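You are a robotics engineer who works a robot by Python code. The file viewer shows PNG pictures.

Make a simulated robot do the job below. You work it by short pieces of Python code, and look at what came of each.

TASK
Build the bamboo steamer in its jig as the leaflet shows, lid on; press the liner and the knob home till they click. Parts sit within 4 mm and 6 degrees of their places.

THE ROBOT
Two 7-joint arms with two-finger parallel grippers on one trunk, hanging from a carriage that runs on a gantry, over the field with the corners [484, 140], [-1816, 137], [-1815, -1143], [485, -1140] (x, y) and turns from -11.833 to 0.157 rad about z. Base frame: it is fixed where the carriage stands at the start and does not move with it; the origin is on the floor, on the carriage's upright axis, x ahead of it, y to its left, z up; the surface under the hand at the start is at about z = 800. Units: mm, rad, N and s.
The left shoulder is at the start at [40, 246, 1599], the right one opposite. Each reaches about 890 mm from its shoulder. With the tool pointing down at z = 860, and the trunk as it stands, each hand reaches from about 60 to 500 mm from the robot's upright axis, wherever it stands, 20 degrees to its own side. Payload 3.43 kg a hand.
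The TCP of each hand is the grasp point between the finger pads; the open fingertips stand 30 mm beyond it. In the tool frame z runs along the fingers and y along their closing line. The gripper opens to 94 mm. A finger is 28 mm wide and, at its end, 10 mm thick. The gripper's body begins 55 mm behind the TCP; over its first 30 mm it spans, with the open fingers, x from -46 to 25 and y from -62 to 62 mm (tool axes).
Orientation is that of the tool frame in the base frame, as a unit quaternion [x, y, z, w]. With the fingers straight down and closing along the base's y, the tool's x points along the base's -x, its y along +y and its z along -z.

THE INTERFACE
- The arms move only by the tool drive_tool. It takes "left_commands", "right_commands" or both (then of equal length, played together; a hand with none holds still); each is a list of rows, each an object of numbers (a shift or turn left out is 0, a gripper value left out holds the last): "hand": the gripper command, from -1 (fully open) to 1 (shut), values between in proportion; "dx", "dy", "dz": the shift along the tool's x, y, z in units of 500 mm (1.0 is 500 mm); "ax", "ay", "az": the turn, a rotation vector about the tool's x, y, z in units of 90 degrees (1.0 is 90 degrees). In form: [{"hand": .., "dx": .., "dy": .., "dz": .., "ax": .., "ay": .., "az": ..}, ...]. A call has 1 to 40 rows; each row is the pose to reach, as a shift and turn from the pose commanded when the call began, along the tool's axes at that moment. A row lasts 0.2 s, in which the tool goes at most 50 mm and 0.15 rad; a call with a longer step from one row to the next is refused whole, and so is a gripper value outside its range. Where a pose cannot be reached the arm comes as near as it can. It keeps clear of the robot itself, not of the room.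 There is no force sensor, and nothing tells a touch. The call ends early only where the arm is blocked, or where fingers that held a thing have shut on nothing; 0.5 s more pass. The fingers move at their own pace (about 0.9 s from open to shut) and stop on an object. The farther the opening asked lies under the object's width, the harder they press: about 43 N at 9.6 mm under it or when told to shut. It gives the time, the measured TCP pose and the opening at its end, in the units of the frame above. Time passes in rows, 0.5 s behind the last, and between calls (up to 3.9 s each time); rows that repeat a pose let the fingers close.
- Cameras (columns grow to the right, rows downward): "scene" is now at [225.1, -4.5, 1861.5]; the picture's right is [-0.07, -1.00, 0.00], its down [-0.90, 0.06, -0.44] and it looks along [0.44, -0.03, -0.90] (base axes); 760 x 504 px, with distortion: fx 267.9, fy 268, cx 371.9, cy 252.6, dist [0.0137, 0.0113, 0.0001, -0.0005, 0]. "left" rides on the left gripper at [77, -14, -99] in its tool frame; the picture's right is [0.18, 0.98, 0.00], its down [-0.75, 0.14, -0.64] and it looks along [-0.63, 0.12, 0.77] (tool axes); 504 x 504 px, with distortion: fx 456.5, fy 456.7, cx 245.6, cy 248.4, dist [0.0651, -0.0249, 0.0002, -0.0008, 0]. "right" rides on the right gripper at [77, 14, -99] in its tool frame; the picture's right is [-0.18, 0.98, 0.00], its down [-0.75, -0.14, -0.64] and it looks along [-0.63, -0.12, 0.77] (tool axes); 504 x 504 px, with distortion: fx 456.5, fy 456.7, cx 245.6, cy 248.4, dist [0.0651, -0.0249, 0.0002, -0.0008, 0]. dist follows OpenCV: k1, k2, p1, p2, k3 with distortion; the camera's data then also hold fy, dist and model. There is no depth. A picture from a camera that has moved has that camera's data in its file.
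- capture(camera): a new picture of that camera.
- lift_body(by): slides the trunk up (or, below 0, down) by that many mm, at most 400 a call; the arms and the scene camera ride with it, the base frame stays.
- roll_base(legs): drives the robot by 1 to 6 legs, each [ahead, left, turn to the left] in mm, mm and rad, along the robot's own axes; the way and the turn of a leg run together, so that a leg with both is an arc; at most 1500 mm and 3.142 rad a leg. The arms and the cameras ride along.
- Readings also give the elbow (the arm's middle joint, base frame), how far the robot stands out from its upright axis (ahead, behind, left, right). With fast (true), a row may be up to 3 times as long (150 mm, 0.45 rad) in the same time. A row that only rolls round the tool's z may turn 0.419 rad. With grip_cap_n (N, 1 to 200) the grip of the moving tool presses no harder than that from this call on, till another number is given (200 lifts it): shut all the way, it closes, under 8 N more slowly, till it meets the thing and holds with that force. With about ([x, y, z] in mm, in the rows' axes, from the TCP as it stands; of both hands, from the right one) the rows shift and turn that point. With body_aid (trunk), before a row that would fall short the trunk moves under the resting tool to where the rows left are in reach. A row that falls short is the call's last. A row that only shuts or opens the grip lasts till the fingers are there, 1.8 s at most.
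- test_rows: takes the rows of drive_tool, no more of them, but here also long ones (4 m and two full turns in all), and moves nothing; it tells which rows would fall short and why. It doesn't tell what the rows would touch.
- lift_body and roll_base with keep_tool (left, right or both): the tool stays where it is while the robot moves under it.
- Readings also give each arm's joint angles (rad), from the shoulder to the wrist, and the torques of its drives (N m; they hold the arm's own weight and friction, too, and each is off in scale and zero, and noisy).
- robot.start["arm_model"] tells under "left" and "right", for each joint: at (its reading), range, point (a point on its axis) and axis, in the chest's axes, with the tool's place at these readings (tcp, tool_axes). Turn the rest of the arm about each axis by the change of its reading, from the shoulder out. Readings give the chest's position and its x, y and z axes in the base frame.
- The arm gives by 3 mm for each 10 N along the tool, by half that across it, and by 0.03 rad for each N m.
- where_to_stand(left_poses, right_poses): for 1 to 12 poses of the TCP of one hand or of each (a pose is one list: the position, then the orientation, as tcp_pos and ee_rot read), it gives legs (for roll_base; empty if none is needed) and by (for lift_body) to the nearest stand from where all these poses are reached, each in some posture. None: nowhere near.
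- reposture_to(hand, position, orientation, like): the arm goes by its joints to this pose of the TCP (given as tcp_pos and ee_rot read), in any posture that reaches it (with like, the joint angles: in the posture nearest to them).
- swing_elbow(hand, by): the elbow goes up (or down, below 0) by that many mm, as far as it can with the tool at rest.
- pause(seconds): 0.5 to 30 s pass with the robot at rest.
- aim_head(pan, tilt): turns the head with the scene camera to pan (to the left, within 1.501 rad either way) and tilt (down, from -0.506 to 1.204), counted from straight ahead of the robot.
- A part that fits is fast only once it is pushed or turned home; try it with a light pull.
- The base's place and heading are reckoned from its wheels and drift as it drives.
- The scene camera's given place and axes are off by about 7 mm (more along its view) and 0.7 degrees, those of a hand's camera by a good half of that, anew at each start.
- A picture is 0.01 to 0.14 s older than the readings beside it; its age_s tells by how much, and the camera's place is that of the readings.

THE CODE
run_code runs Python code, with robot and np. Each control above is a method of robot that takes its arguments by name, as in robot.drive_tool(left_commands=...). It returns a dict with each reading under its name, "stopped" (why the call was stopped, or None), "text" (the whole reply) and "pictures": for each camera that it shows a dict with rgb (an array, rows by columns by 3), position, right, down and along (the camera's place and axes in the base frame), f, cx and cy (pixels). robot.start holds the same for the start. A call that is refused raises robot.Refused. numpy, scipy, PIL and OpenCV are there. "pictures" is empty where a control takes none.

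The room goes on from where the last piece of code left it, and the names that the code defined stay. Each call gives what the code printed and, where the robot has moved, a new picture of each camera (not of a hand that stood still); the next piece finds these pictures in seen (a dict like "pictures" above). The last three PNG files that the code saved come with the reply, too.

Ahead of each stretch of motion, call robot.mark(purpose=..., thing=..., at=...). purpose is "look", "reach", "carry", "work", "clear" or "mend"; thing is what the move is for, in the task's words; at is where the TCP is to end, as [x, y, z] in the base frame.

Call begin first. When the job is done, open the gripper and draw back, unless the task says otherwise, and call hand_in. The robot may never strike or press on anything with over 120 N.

Request:
begin()

```text
The code runs in /workdir/runs/start0.
t: 0.0
left_tcp_pos: [518.4, 328.4, 1121.8]
left_ee_rot: [0.0, 1.0, 0.001, -0.001]
left_width: 94.0
left_joint angles: [0.279, 0.063, 0.112, 1.454, 0.175, -1.74, -0.295]
left_joint torques: [13.83, 3.35, 0.16, 8.88, 0.03, 0.15, -0.01]
left_elbow: [161.8, 272.0, 1282.4]
right_tcp_pos: [485.2, -141.7, 1079.2]
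right_ee_rot: [0.001, 1.0, 0.0, 0.0]
right_width: 94.2
right_joint angles: [0.187, -0.044, -0.227, 1.459, 0.003, -1.649, 0.227]
right_joint torques: [13.54, -4.54, -1.73, 10.51, -0.25, 0.12, 0.05]
right_elbow: [135.3, -224.1, 1271.8]
trunk travel left (down, up): [-752.0, 29.0]
robot x, y, heading: [1.6, -1.2, -0.002]
stands out: [567.0, 94.0, 390.0, 306.0]
chest position: [1.2, 1.2, 1599.1]
chest axes: [[1.0, 0.0, 0.0], [0.0, 1.0, 0.0], [0.0, 0.0, 1.0]]
head pan, tilt: [-0.07, 1.119]
at 0 s; pictures: scene, right, left
```

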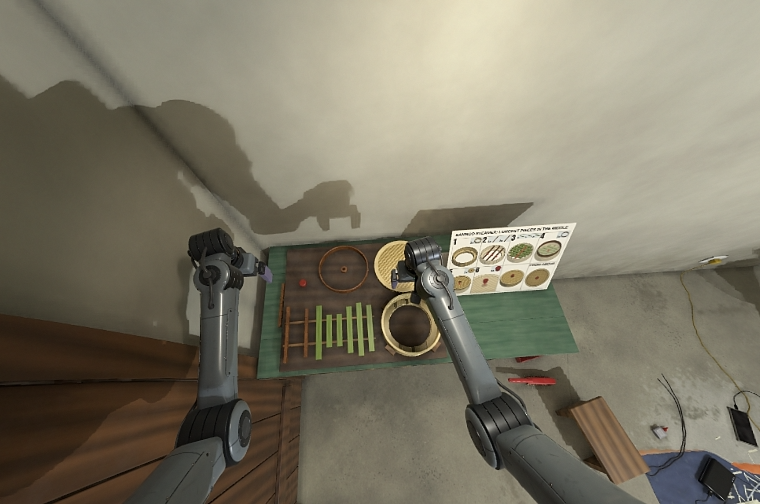

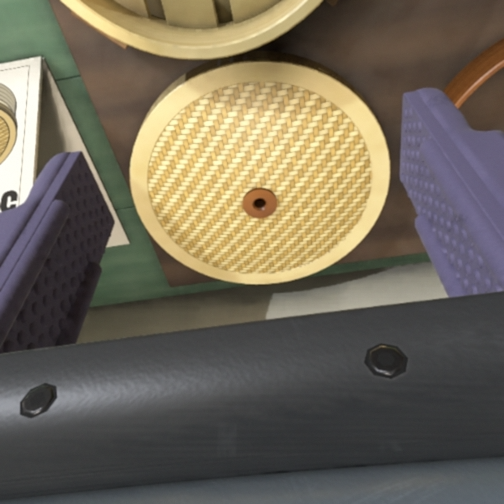

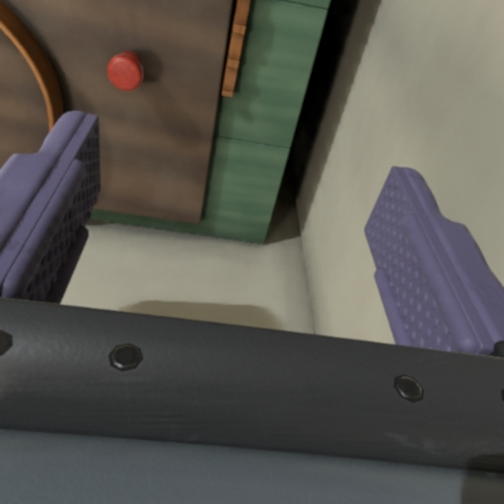

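```python
from PIL import Image
import cv2
print(robot.start.keys())
p=robot.start['pictures']['scene']
print({k:v for k,v in p.items() if k!='rgb'})
def crop(p,box,s,name):
    im=Image.fromarray(p['rgb'] if isinstance(p,dict) else p).crop(box)
    im=im.resize((im.width*s,im.height*s),Image.LANCZOS); im.save(name)
crop(p,(440,215,590,305),8,'leaf.png')
crop(p,(255,225,455,385),6,'parts.png')
print(robot.start['arm_model'])
```

```text
dict_keys(['stopped', 'text', 't', 'left_tcp_pos', 'left_ee_rot', 'left_width', 'left_joint angles', 'left_joint torques', 'left_elbow', 'right_tcp_pos', 'right_ee_rot', 'right_width', 'right_joint angles', 'right_joint torques', 'right_elbow', 'trunk travel left (down, up)', 'robot x, y, heading', 'stands out', 'chest position', 'chest axes', 'head pan, tilt', 'pictures', 'arm_model'])
{'position': array([ 225.1,   -4.5, 1861.5]), 'right': array([-0.0698, -0.9976,  0.    ]), 'down': array([-0.8976,  0.0628, -0.4363]), 'along': array([ 0.4352, -0.0305, -0.8998]), 'f': 267.9, 'cx': 371.9, 'cy': 252.6, 'fy': 268.0, 'dist': array([ 0.0137,  0.0113,  0.0001, -0.0005,  0.    ]), 'model': 'radial', 'age_s': 0.028}
{'left': {'at': [0.27855, 0.06231, 0.111, 1.45334, 0.17383, -1.7394, -0.29531], 'range': [[-1.15192, 2.96706], [-0.40143, 2.56563], [-2.56563, 2.56563], [0.03491, 2.51327], [-1.46608, 1.46608], [-2.00713, 2.00713], [-3.00197, 3.00197]], 'point': [[40.0, 173.2, 0.0], [40.0, 246.2, 0.0], [67.9, 252.5, -97.5], [162.8, 270.8, -316.3], [445.0, 305.4, -300.3], [518.7, 327.8, -287.2], [518.7, 327.8, -342.2]], 'axis': [[0.0, -1.0, 0.0], [0.9615, 0.0, 0.2749], [-0.2744, -0.0623, 0.9596], [0.1235, -0.9919, -0.0291], [-0.1607, -0.049, 0.9858], [0.2909, -0.9567, -0.0001], [-0.0001, -0.0001, 1.0]], 'slides': [False, False, False, False, False, False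, False], 'tcp': [518.7, 327.9, -477.2], 'tool_axes': [[-1.0, 0.0001, -0.0001], [0.0001, 1.0, 0.0001], [0.0001, 0.0001, -1.0]]}, 'right': {'at': [0.18588, -0.04311, -0.22654, 1.45892, 0.00349, -1.64969, 0.22707], 'range': [[-1.15192, 2.96706], [-0.40143, 2.56563], [-2.56563, 2.56563], [0.03491, 2.51327], [-1.46608, 1.46608], [-2.00713, 2.00713], [-3.00197, 3.00197]], 'point': [[40.0, -173.2, 0.0], [40.0, -246.2, 0.0], [58.8, -241.8, -99.8], [132.5, -224.6, -326.7], [409.6, -159.6, -335.5], [485.5, -142.0, -329.4], [485.5, -142.0, -384.4]], 'axis': [[0.0, -1.0, 0.0], [-0.9828, 0.0, -0.1848], [0.1847, 0.0431, -0.9819], [0.2285, -0.9736, 0.0003], [0.0769, 0.0178, -0.9969], [0.225, -0.9744, 0.0], [0.0, 0.0, -1.0]], 'slides': [False, False, False, False, False, False, False], 'tcp': [485.5, -142.0, -519.4], 'tool_axes': [[-1.0, 0.0001, 0.0], [0.0001, 1.0, 0.0], [0.0, 0.0, -1.0]]}}
at 0 s; pictures: leaf.png, parts.png
```

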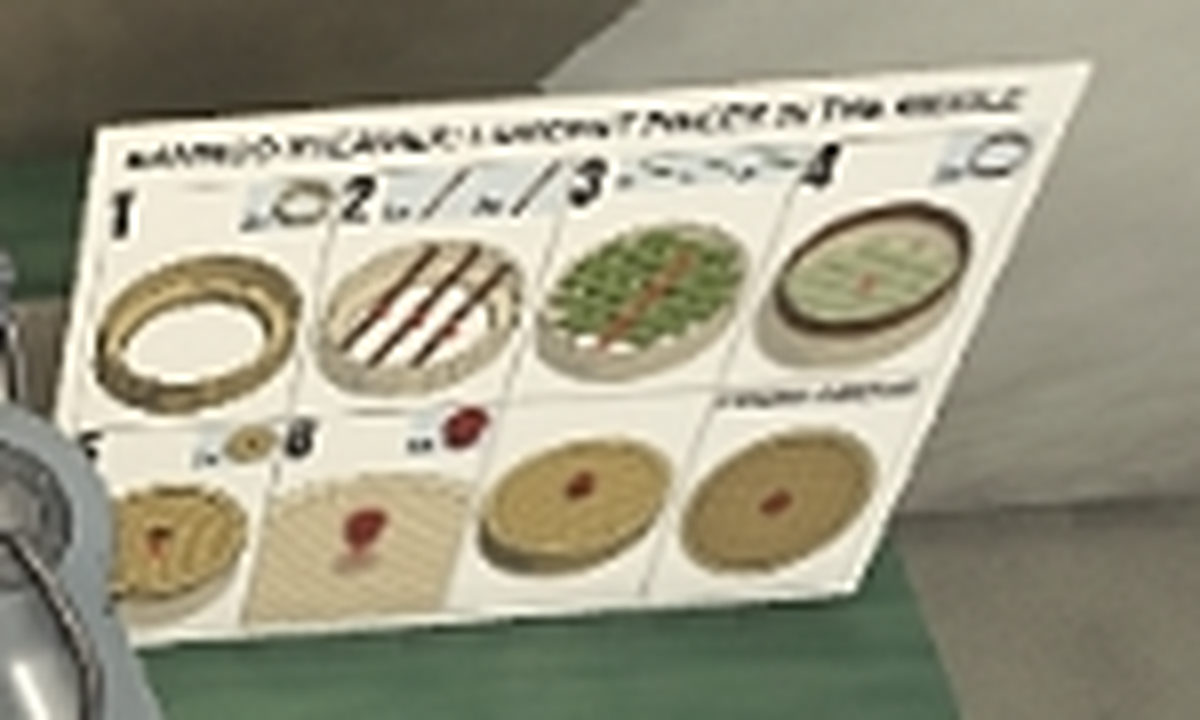

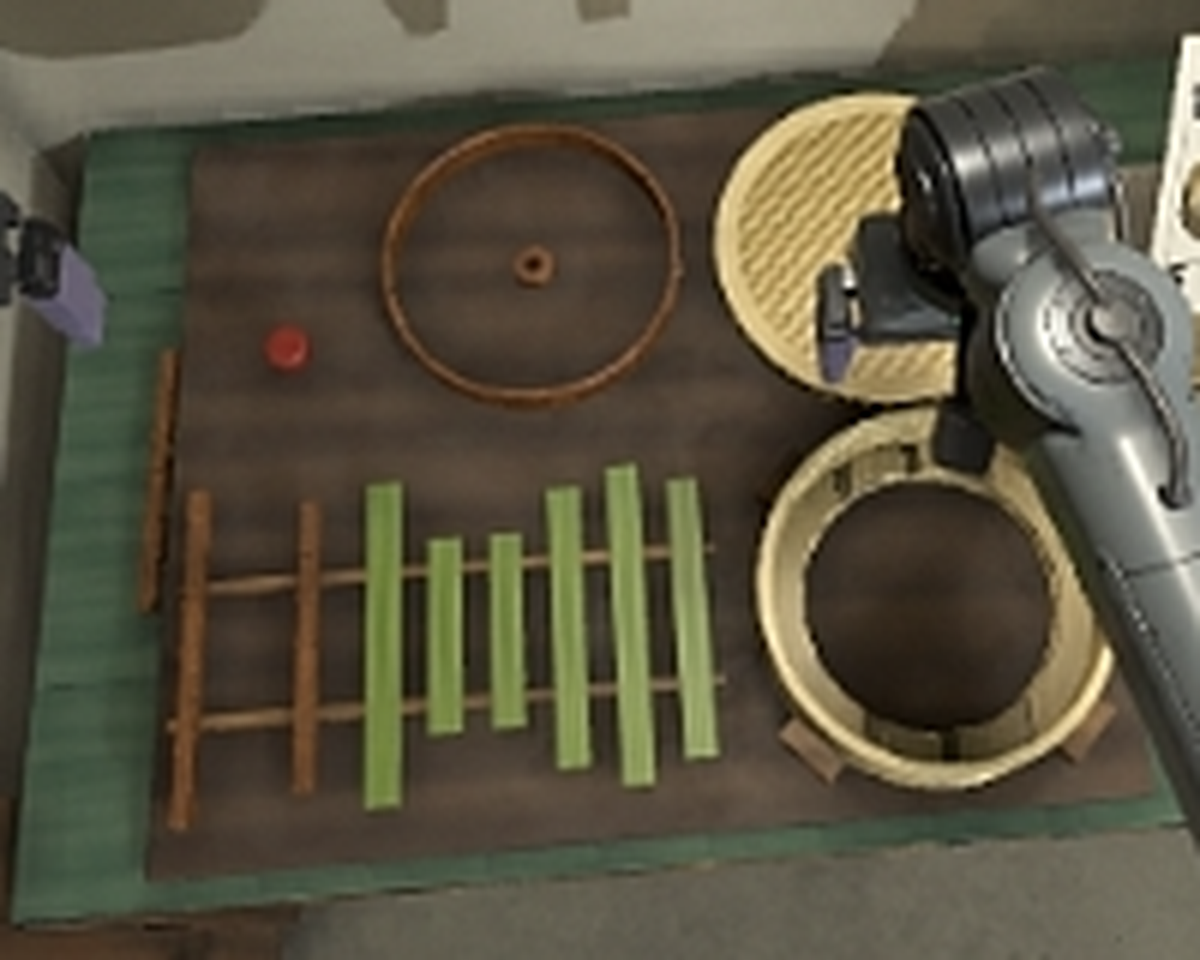

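```python
from scipy.spatial.transform import Rotation as Rot
def K(p): return np.array([[p['f'],0,p['cx']],[0,p.get('fy',p['f']),p['cy']],[0,0,1.]])
def Rc(p):
    R=np.array([p['right'],p['down'],p['along']]).T
    u,s,vt=np.linalg.svd(R); return u@vt
def ray(p,uv):
    uv=np.array(uv,float).reshape(-1,1,2)
    n=cv2.undistortPoints(uv,K(p),np.array(p['dist'])).reshape(-1,2)
    d=np.c_[n,np.ones(len(n))]@Rc(p).T
    return d/np.linalg.norm(d,axis=1,keepdims=True)
def hit(p,uv,z):
    d=ray(p,uv); o=np.array(p['position']); t=(z-o[2])/d[:,2]
    r=o+d*t[:,None]
    return r[0] if np.ndim(uv)==1 else r
def proj(p,X):
    X=np.array(X,float); one=X.ndim==1
    Xc=(X.reshape(-1,3)-p['position'])@Rc(p)
    uv,_=cv2.projectPoints(Xc,np.zeros(3),np.zeros(3),K(p),np.array(p['dist']))
    uv=uv.reshape(-1,2); return uv[0] if one else uv
def ortho(p,z,xr,yr,s=2,name=None,grid=50):
    # up=+x, left=+y
    xs=np.arange(xr[1],xr[0],-1/s); ys=np.arange(yr[1],yr[0],-1/s)
    Y,X=np.meshgrid(ys,xs); P=np.stack([X,Y,np.full_like(X,z)],-1).reshape(-1,3)
    Xc=(P-p['position'])@Rc(p)
    x=Xc[:,0]/Xc[:,2]; y=Xc[:,1]/Xc[:,2]; k1,k2,p1,p2,k3=p['dist']; r2=x*x+y*y
    rad=1+k1*r2+k2*r2**2
    xd=x*rad+2*p1*x*y+p2*(r2+2*x*x); yd=y*rad+p1*(r2+2*y*y)+2*p2*x*y
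    u=xd*p['f']+p['cx']; v=yd*p['fy']+p['cy']
    bad=(Xc[:,2]<=0)|(r2>3); u[bad]=-10
    im=cv2.remap(p['rgb'],u.reshape(X.shape).astype('f'),v.reshape(X.shape).astype('f'),cv2.INTER_CUBIC)
    if name:
        g=im.copy()
        if grid:
          for xx in np.arange(np.ceil(xr[0]/grid)*grid,xr[1],grid):
            r=int(round((xr[1]-xx)*s)); cv2.putText(g,str(int(xx)),(2,r),0,0.4,(0,255,255),1)
            for yy in np.arange(np.ceil(yr[0]/grid)*grid,yr[1],grid):
                c=int(round((yr[1]-yy)*s)); cv2.drawMarker(g,(c,r),(0,255,255),cv2.MARKER_CROSS,5,1)
          for yy in np.arange(np.ceil(yr[0]/grid)*grid,yr[1],grid):
                c=int(round((yr[1]-yy)*s)); cv2.putText(g,str(int(yy)),(c,12),0,0.4,(0,255,255),1)
        Image.fromarray(g).save(name)
    return im
S0=robot.start['pictures']
ortho(S0['scene'],810,(200,700),(-300,400),2,'o.png')
crop(S0['left'],(0,0,330,250),4,'l.png')
crop(S0['right'],(0,0,504,300),3,'r.png')
for c in ['left','right']: print({k:v for k,v in S0[c].items() if k!='rgb'})
```

```text
{'position': array([ 441.6,  313.3, 1221.4]), 'right': array([-0.1834,  0.983 , -0.0012]), 'down': array([0.7537, 0.1414, 0.6419]), 'along': array([ 0.6312,  0.1168, -0.7669]), 'f': 456.5, 'cx': 245.6, 'cy': 248.4, 'fy': 456.7, 'dist': array([ 0.0651, -0.0249,  0.0002, -0.0008,  0.    ]), 'model': 'radial', 'age_s': 0.049}
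{'position': array([ 409.3, -126.5, 1179.6]), 'right': array([ 1.836e-01,  9.830e-01, -1.000e-04]), 'down': array([ 0.7538, -0.1407,  0.6418]), 'along': array([ 0.631 , -0.1178, -0.7668]), 'f': 456.5, 'cx': 245.6, 'cy': 248.4, 'fy': 456.7, 'dist': array([ 0.0651, -0.0249,  0.0002, -0.0008,  0.    ]), 'model': 'radial', 'age_s': 0.027}
at 0 s; pictures: o.png, l.png, r.png
```

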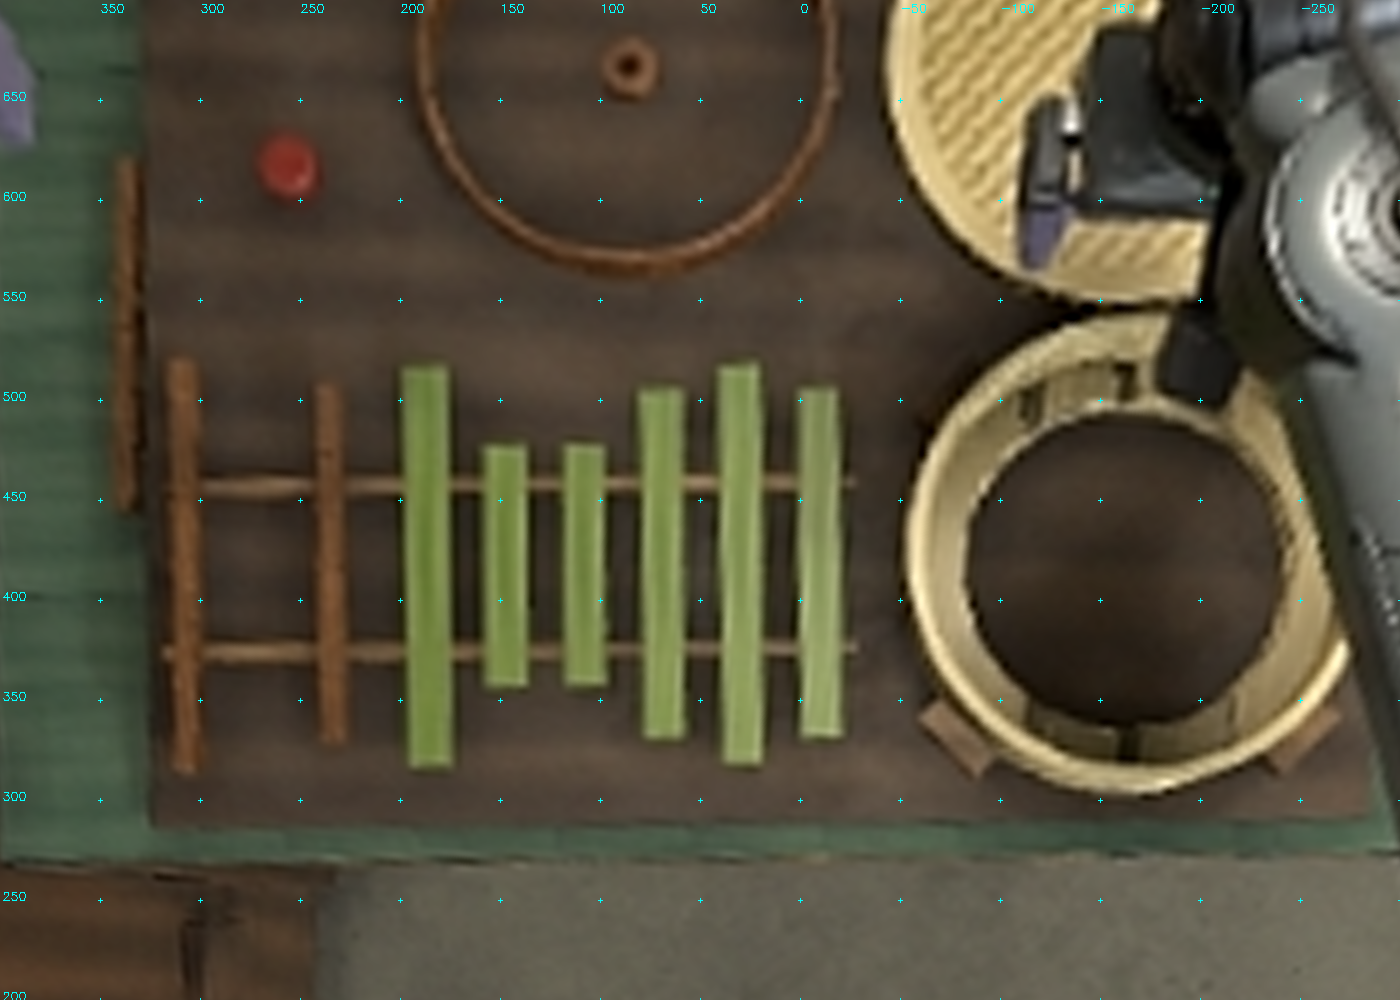

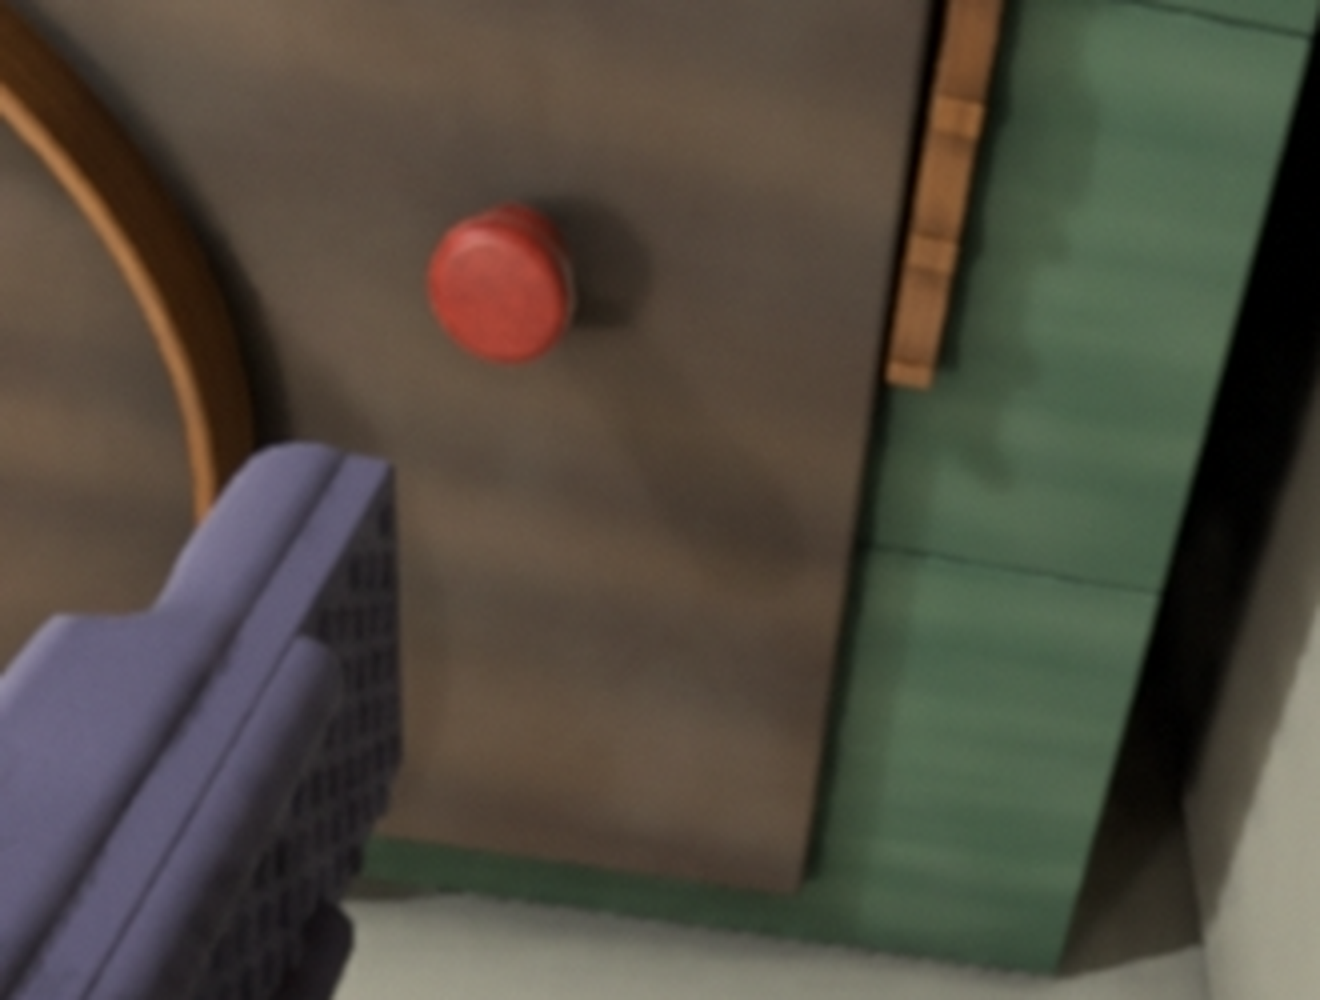

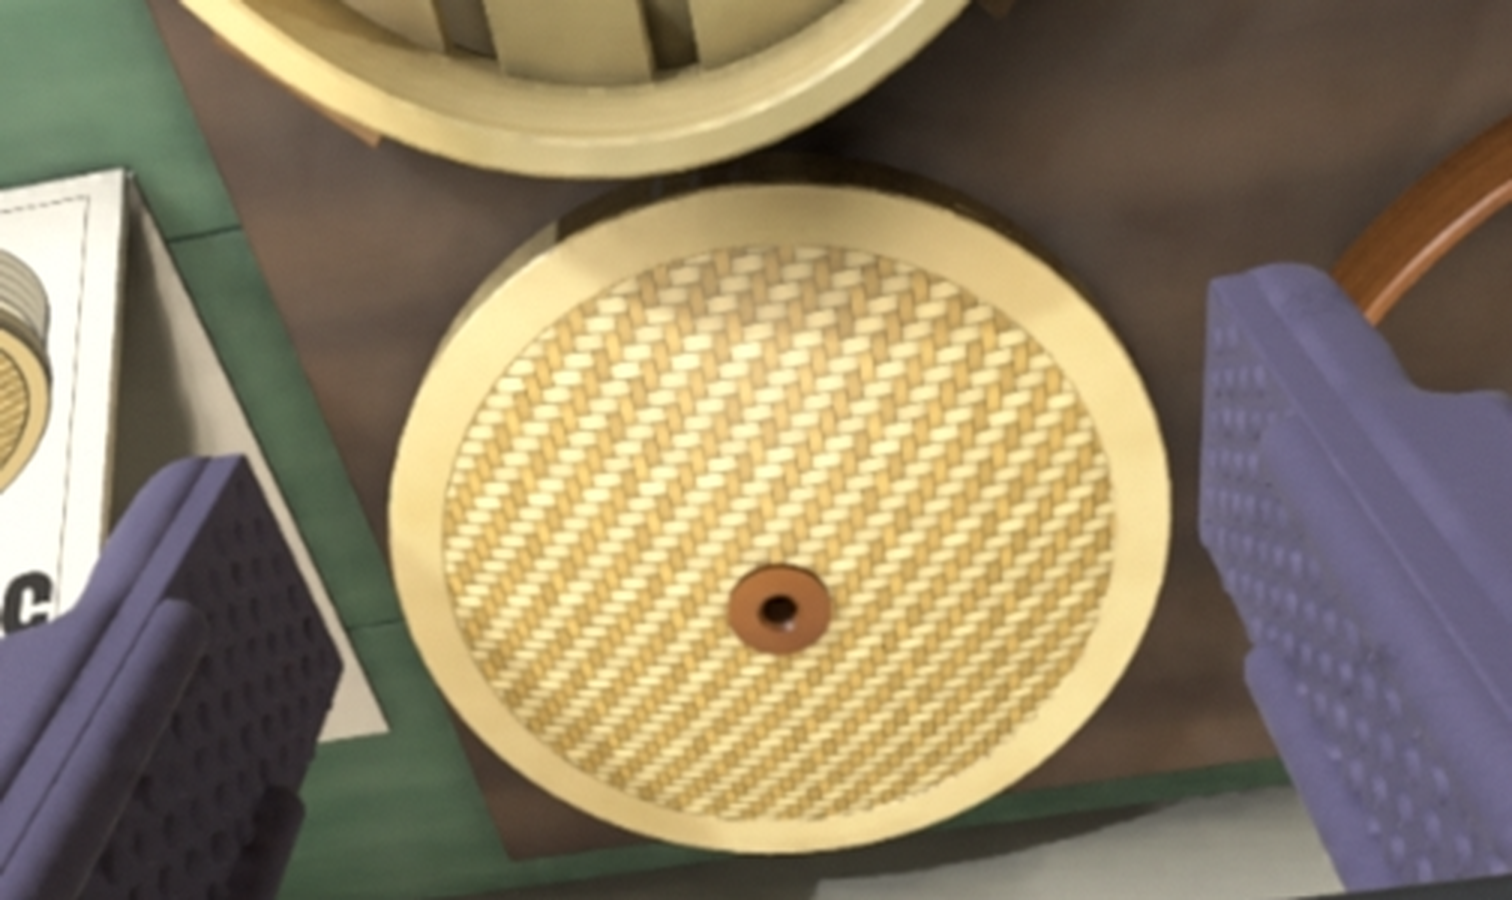

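```python
sc=S0['scene'];R0=S0['right'];L0=S0['left']
def tri(obs):
    A=np.zeros((3,3));b=np.zeros(3)
    for p,uv in obs:
        d=ray(p,uv)[0];M=np.eye(3)-np.outer(d,d);A+=M;b+=M@p['position']
    X=np.linalg.solve(A,b)
    return X,[np.round(proj(p,X)-uv,1) for p,uv in obs]
np.set_printoptions(precision=2,suppress=True,linewidth=150)
print('leaf BR',hit(sc,(547,289.3),800),'BL',hit(R0,(42,57),800),'back',hit(R0,(129,243),800))
for z in (900,950,1000): print(z,hit(sc,(452.3,231),z),hit(sc,(576.5,222.8),z))
print('knob',tri([(sc,(255+287/6-.5,225+348/6-.5)),(L0,(497/4-.5,298/4-.5))]))
print('board corner',tri([(sc,(255+193/6-.5,225+148/6-.5)),(L0,(803/4-.5,893/4-.5))]))
print('table corner',tri([(sc,(255+88/6-.5,225+135/6-.5)),(L0,(1058/4-.5,973/4-.5))]))
print('bar end',tri([(sc,(255+169/6-.5,225+349/6-.5)),(L0,(910/4-.5,386/4-.5))]))
ortho(sc,810,(250,850),(-350,450),1.6,'o.png')
ortho(R0,830,(480,830),(-330,50),3,'o2.png')
```

```text
leaf BR [ 521.69 -745.24  800.  ] BL [ 498.18 -306.77  800.  ] back [ 691.37 -305.96  800.  ]
900 [ 766.15 -376.6   900.  ] [ 768.33 -897.62  900.  ]
950 [ 738.02 -357.25  950.  ] [ 740.08 -851.17  950.  ]
1000 [ 709.88 -337.9  1000.  ] [ 711.83 -804.73 1000.  ]
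knob (array([590.91, 243.  , 859.59]), [array([0.1, 1.8]), array([-0.3,  9.5])])
board corner (array([768.21, 325.02, 805.39]), [array([1.6, 2.1]), array([3.8, 9. ])])
table corner (array([797.23, 408.57, 785.48]), [array([1.9, 1.6]), array([4.8, 7. ])])
bar end (array([601.76, 325.68, 840.06]), [array([0.2, 2. ]), array([-0.9, 10.1])])
at 0 s; pictures: o.png, o2.png
```

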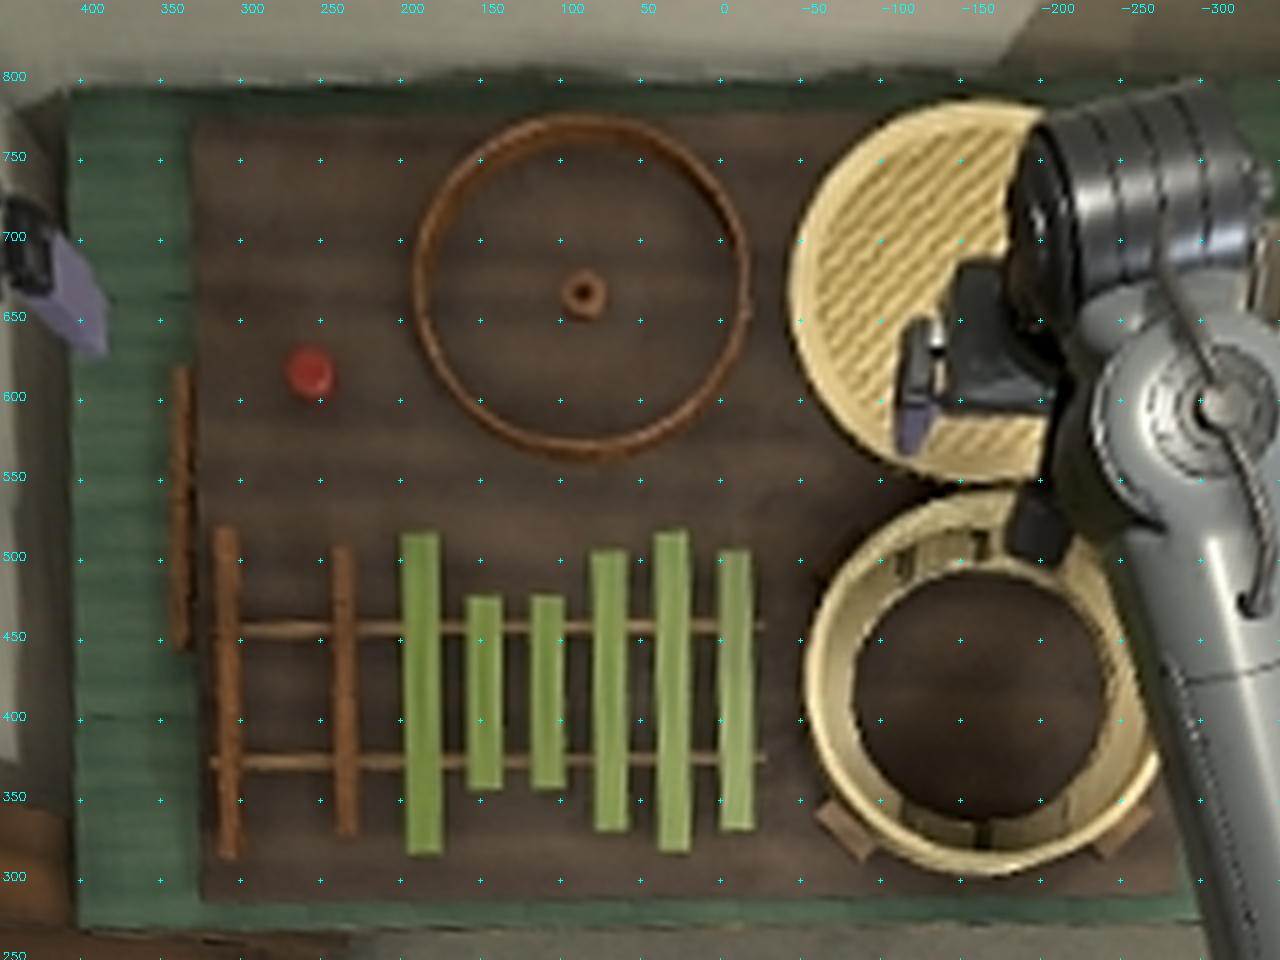

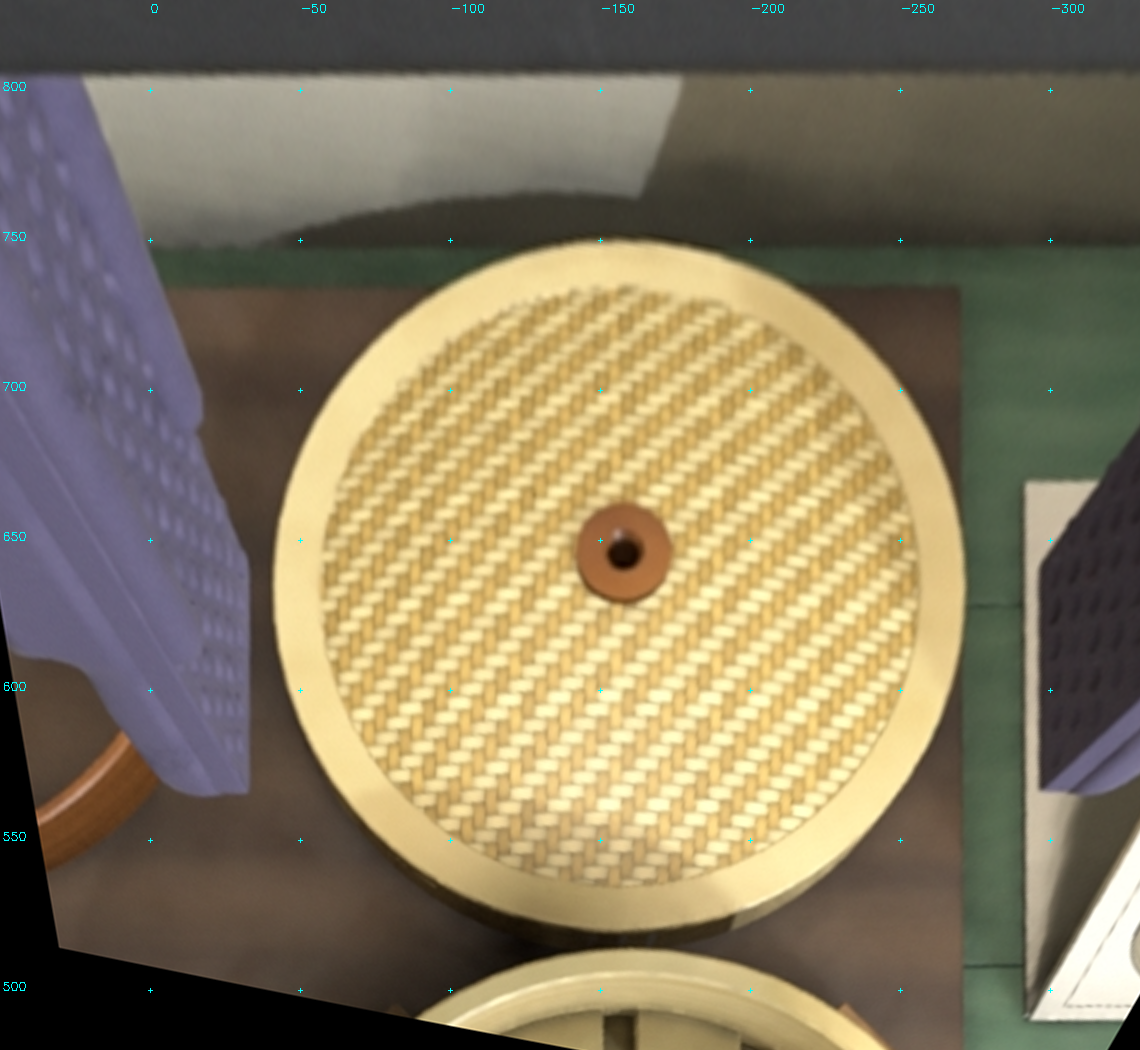

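```python
from scipy.interpolate import PchipInterpolator
from scipy.ndimage import gaussian_filter1d
DOWN=Rot.from_quat([0,1,0,0])
def ori(yaw=0,pitch=0,roll=0):
    # yaw about base z (deg); pitch>0 points fingers forward; roll about tool x
    return Rot.from_euler('z',yaw,degrees=True)*Rot.from_euler('y',-pitch,degrees=True)*DOWN*Rot.from_euler('x',roll,degrees=True)
CMD={h:[np.array(robot.start[h+'_tcp_pos'],float),DOWN,94.] for h in ('left','right')}
PICS=[]
def store(r,tag):
    for c,p in r['pictures'].items():
        q=dict(p);q['cam']=c;q['tag']=tag
        if c!='scene' and c+'_tcp_pos' in r:
            q['tcp']=np.array(r[c+'_tcp_pos']);q['rot']=Rot.from_quat(r[c+'_ee_rot']);q['width']=r[c+'_width'];q['cmd']=(CMD[c][0].copy(),CMD[c][1])
        PICS.append(q)
def pic(cam,tag=None):
    return [q for q in PICS if q['cam']==cam and (tag is None or q['tag']==tag)][-1]
store(robot.start,'start')
def w2h(w): return float(np.clip(1-2*w/94.,-1,1))
def plan(h,wps,step=42,rstep=0.13,blend=18,n=None):
    # wps: list of (pos,rot or None,width or None); returns list of absolute (pos,rot,width)
    p0,r0,w0=CMD[h]; Q=[np.r_[p0,0,0,0,w0]]; r=r0;w=w0
    for wp in wps:
        r=wp[1] if len(wp)>1 and wp[1] is not None else r
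        w=wp[2] if len(wp)>2 and wp[2] is not None else w
        Q.append(np.r_[np.array(wp[0],float),(r0.inv()*r).as_rotvec(),w])
    Q=np.array(Q);k=step/rstep
    def met(Q): d=np.diff(Q,axis=0);return np.maximum(np.maximum(np.linalg.norm(d[:,:3],axis=1),k*np.linalg.norm(d[:,3:6],axis=1)),1e-6)
    s=np.r_[0,np.cumsum(met(Q))]
    if s[-1]<0.01: D=np.array([Q[-1]]*(n or 1))
    else:
        N=max(int(s[-1]*2),10);ss=np.linspace(0,s[-1],N)
        D=np.stack([np.interp(ss,s,Q[:,i]) for i in range(7)],1)
        if len(Q)>2 and blend>0:
            sg=blend*0.5/(ss[1]);pad=min(int(4*sg)+1,N-1)
            E=np.pad(D,((pad,pad),(0,0)),mode='reflect',reflect_type='odd')
            D=gaussian_filter1d(E,sg,axis=0)[pad:-pad];D[0]=Q[0];D[-1]=Q[-1]
        s2=np.r_[0,np.cumsum(met(D))]
        def prof(m):
            v=np.minimum(1,np.minimum((np.arange(m)+.8)/2.0,(m-np.arange(m)-.3)/2.6));return v/v.sum()
        m=1
        while prof(m).max()*s2[-1]>step: m+=1
        if n: m=max(m,n)
        t=np.cumsum(prof(m))*s2[-1]
        D=np.stack([np.interp(t,s2,D[:,i]) for i in range(7)],1)
    return [(d[:3],r0*Rot.from_rotvec(d[3:6]),d[6]) for d in D]
def torows(h,P):
    p0,r0,w0=CMD[h];rows=[]
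    for p,r,w in P:
        d=r0.inv().apply(p-p0)/500;a=(r0.inv()*r).as_rotvec()/(np.pi/2)
        rows.append(dict(hand=w2h(w),dx=float(d[0]),dy=float(d[1]),dz=float(d[2]),ax=float(a[0]),ay=float(a[1]),az=float(a[2])))
    return rows
LAST=robot.start
def report(r,hs):
    for h in hs:
        e=np.array(r[h+'_tcp_pos'])-CMD[h][0]
        er=(Rot.from_quat(r[h+'_ee_rot'])*CMD[h][1].inv()).as_rotvec(degrees=True)
        print(h,'t',r['t'],'pos',r[h+'_tcp_pos'],'err',e,'rot err',er,'w',r[h+'_width'],'stop',r['stopped'],'chest',r['chest position'])
        print('   q',r[h+'_joint angles'],'tau',r[h+'_joint torques'])
def run(P,tag='',quiet=False,**kw):
    global LAST
    args={h+'_commands':torows(h,P[h]) for h in P}
    r=robot.drive_tool(**args,**kw)
    for h in P: CMD[h]=[np.array(P[h][-1][0]),P[h][-1][1],P[h][-1][2]]
    LAST=r;store(r,tag)
    if not quiet: report(r,P.keys())
    if r['stopped']: print(r['text']); raise RuntimeError('stopped')
    return r
def go(h,wps,tag='',step=42,blend=18,rstep=0.13,**kw):
    return run({h:plan(h,wps,step,rstep,blend)},tag,**kw)
def go2(wl,wr,tag='',step=42,blend=18,**kw):
    n=max(len(plan('left',wl,step,blend=blend)),len(plan('right',wr,step,blend=blend)))
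    return run({'left':plan('left',wl,step,blend=blend,n=n),'right':plan('right',wr,step,blend=blend,n=n)},tag,**kw)
def test(h,wps,**kw):
    r=robot.test_rows(**{h+'_commands':torows(h,plan(h,wps,**kw))});print(r['text'])
test('right',[((270,-150,1130),ori(0,0)),((290,-420,1130),ori(0,22))])
```

```text
right hand would fall short: row 11, 12, 13, 14 (row 11: the arm would meet the robot's body; short by 30.0 mm and 0.035 rad; another posture of the arm reaches the last pose; with body_aid the robot looks for a place from which the rows are in reach)
at 0 s; pictures: scene
```

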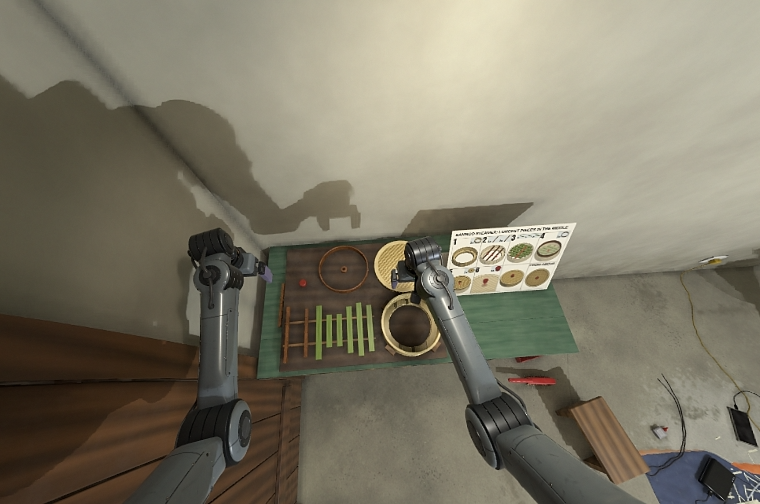

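```python
def campose(h,pos,rot):
    sg=-1 if h=='left' else 1
    al=np.array([-0.631,-0.1175*sg,0.7668]);rt=np.array([-0.1835*sg,0.983,0]);dn=np.cross(al,rt)
    p=dict(S0[h]);p['position']=np.array(pos)+rot.apply([76.5,14.3*sg,-99.5]);p['along']=rot.apply(al);p['right']=rot.apply(rt);p['down']=rot.apply(dn);return p
leafc=np.array([[498,-307,800],[498,-745,800],[650,-745,1065],[650,-307,1065]])
for pos,r in [((300,-330,1100),ori(-20,25)),((310,-350,1080),ori(-15,30)),((330,-400,1080),ori(-10,28)),((300,-300,1080),ori(-25,30))]:
    print(pos,proj(campose('right',pos,r),leafc).round().tolist())
    test('right',[((285,-145,1080),ori(0,0)),(pos,r)])
```

```text
(300, -330, 1100) [[354.0, 3.0], [20.0, 174.0], [98.0, 401.0], [458.0, 335.0]]
every row is in reach
(310, -350, 1080) [[358.0, -30.0], [-27.0, 138.0], [64.0, 384.0], [444.0, 326.0]]
every row is in reach
(330, -400, 1080) [[402.0, -47.0], [-43.0, 114.0], [45.0, 393.0], [474.0, 332.0]]
every row is in reach
(300, -300, 1080) [[341.0, -13.0], [29.0, 173.0], [120.0, 384.0], [457.0, 325.0]]
every row is in reach
at 0 s; pictures: scene
```

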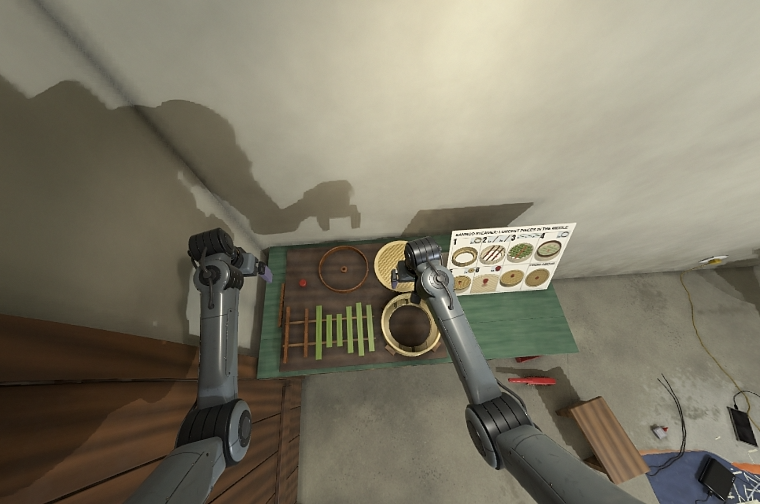

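```python
robot.mark(purpose="look",thing="ring in the jig and the bars",at=[285,-145,1080])
r=go2([((320,240,1060),ori(0,0))],[((285,-145,1080),ori(0,0))],'v1')
print(r['pictures'].keys())
```

```text
left t 2.1 pos [320.7, 241.1, 1061.7] err [0.7 1.1 1.7] rot err [0.11 0.   0.  ] w 94.0 stop None chest [1.3, 1.2, 1599.1]
   q [-0.328, 0.042, -0.093, 1.939, 0.237, -1.609, -0.136] tau [3.34, 0.1, -0.21, 8.12, -0.01, -0.09, -0.05]
right t 2.1 pos [283.9, -144.8, 1081.5] err [-1.1  0.2  1.5] rot err [ 0.   -0.11 -0.11] w 94.2 stop None chest [1.3, 1.2, 1599.1]
   q [-0.354, 0.155, -0.384, 2.035, 0.051, -1.649, 0.361] tau [3.33, -3.34, -1.48, 10.26, -0.25, 0.17, 0.04]
dict_keys([])
at 2 s; pictures: scene, right, left
```

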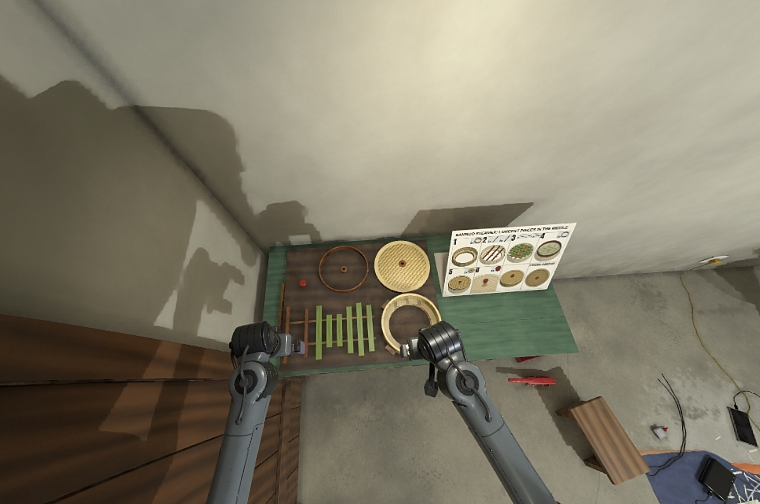

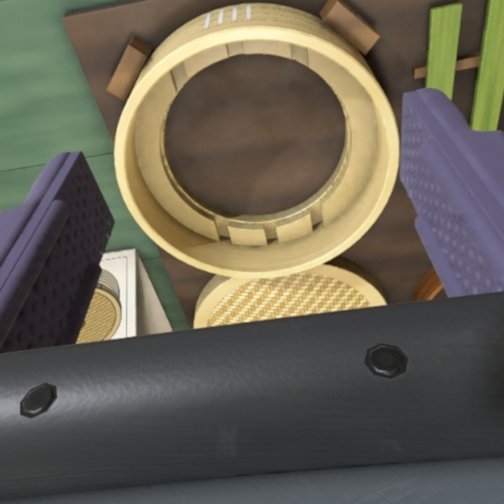

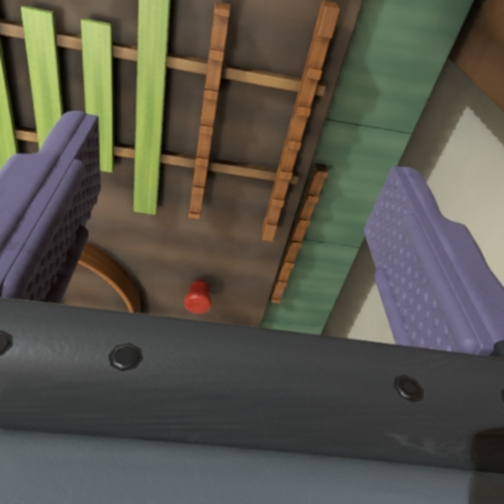

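```python
def snap(tag,cams=('left','right','scene'),n=1):
    for c in cams:
        r=robot.capture(camera=c)
        if n>1:
            ims=[r['pictures'][c]['rgb'].astype(float)]+[robot.capture(camera=c)['pictures'][c]['rgb'].astype(float) for i in range(n-1)]
            r['pictures'][c]['rgb']=np.clip(np.mean(ims,0)+.5,0,255).astype('uint8')
        rr=dict(LAST);rr.update(r);store(rr,tag)
    return r
r=snap('v1');print(r.keys());print(r['text'])
def show(p,name,box=(0,0,504,350),s=3,flip=True):
    im=Image.fromarray(p['rgb']).crop(box);im=im.resize((im.width*s,im.height*s),Image.BICUBIC)
    (im.rotate(180) if flip else im).save(name)
show(pic('right'),'r.png',(90,0,420,300),4);show(pic('left'),'l.png',(100,0,380,330),4)
robot.mark(purpose="look",thing="leaflet",at=[300,-330,1100])
r=go('right',[((300,-330,1100),ori(-16,29))],'leaf')
snap('leaf',('right','scene'))
show(pic('right'),'leaf.png')
```

```text
dict_keys(['stopped', 'text', 'taken', 'pictures'])
taken
right t 4.0 pos [301.1, -329.8, 1100.4] err [1.1 0.2 0.4] rot err [-0.09  0.01 -0.17] w 94.2 stop None chest [1.2, 1.2, 1599.1]
   q [-0.681, 0.134, 0.12, 2.183, -0.052, -1.026, 0.368] tau [-0.95, 1.08, -0.24, 11.01, 0.13, 0.73, 0.02]
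at 4 s; pictures: scene, right, r.png, l.png, leaf.png
```

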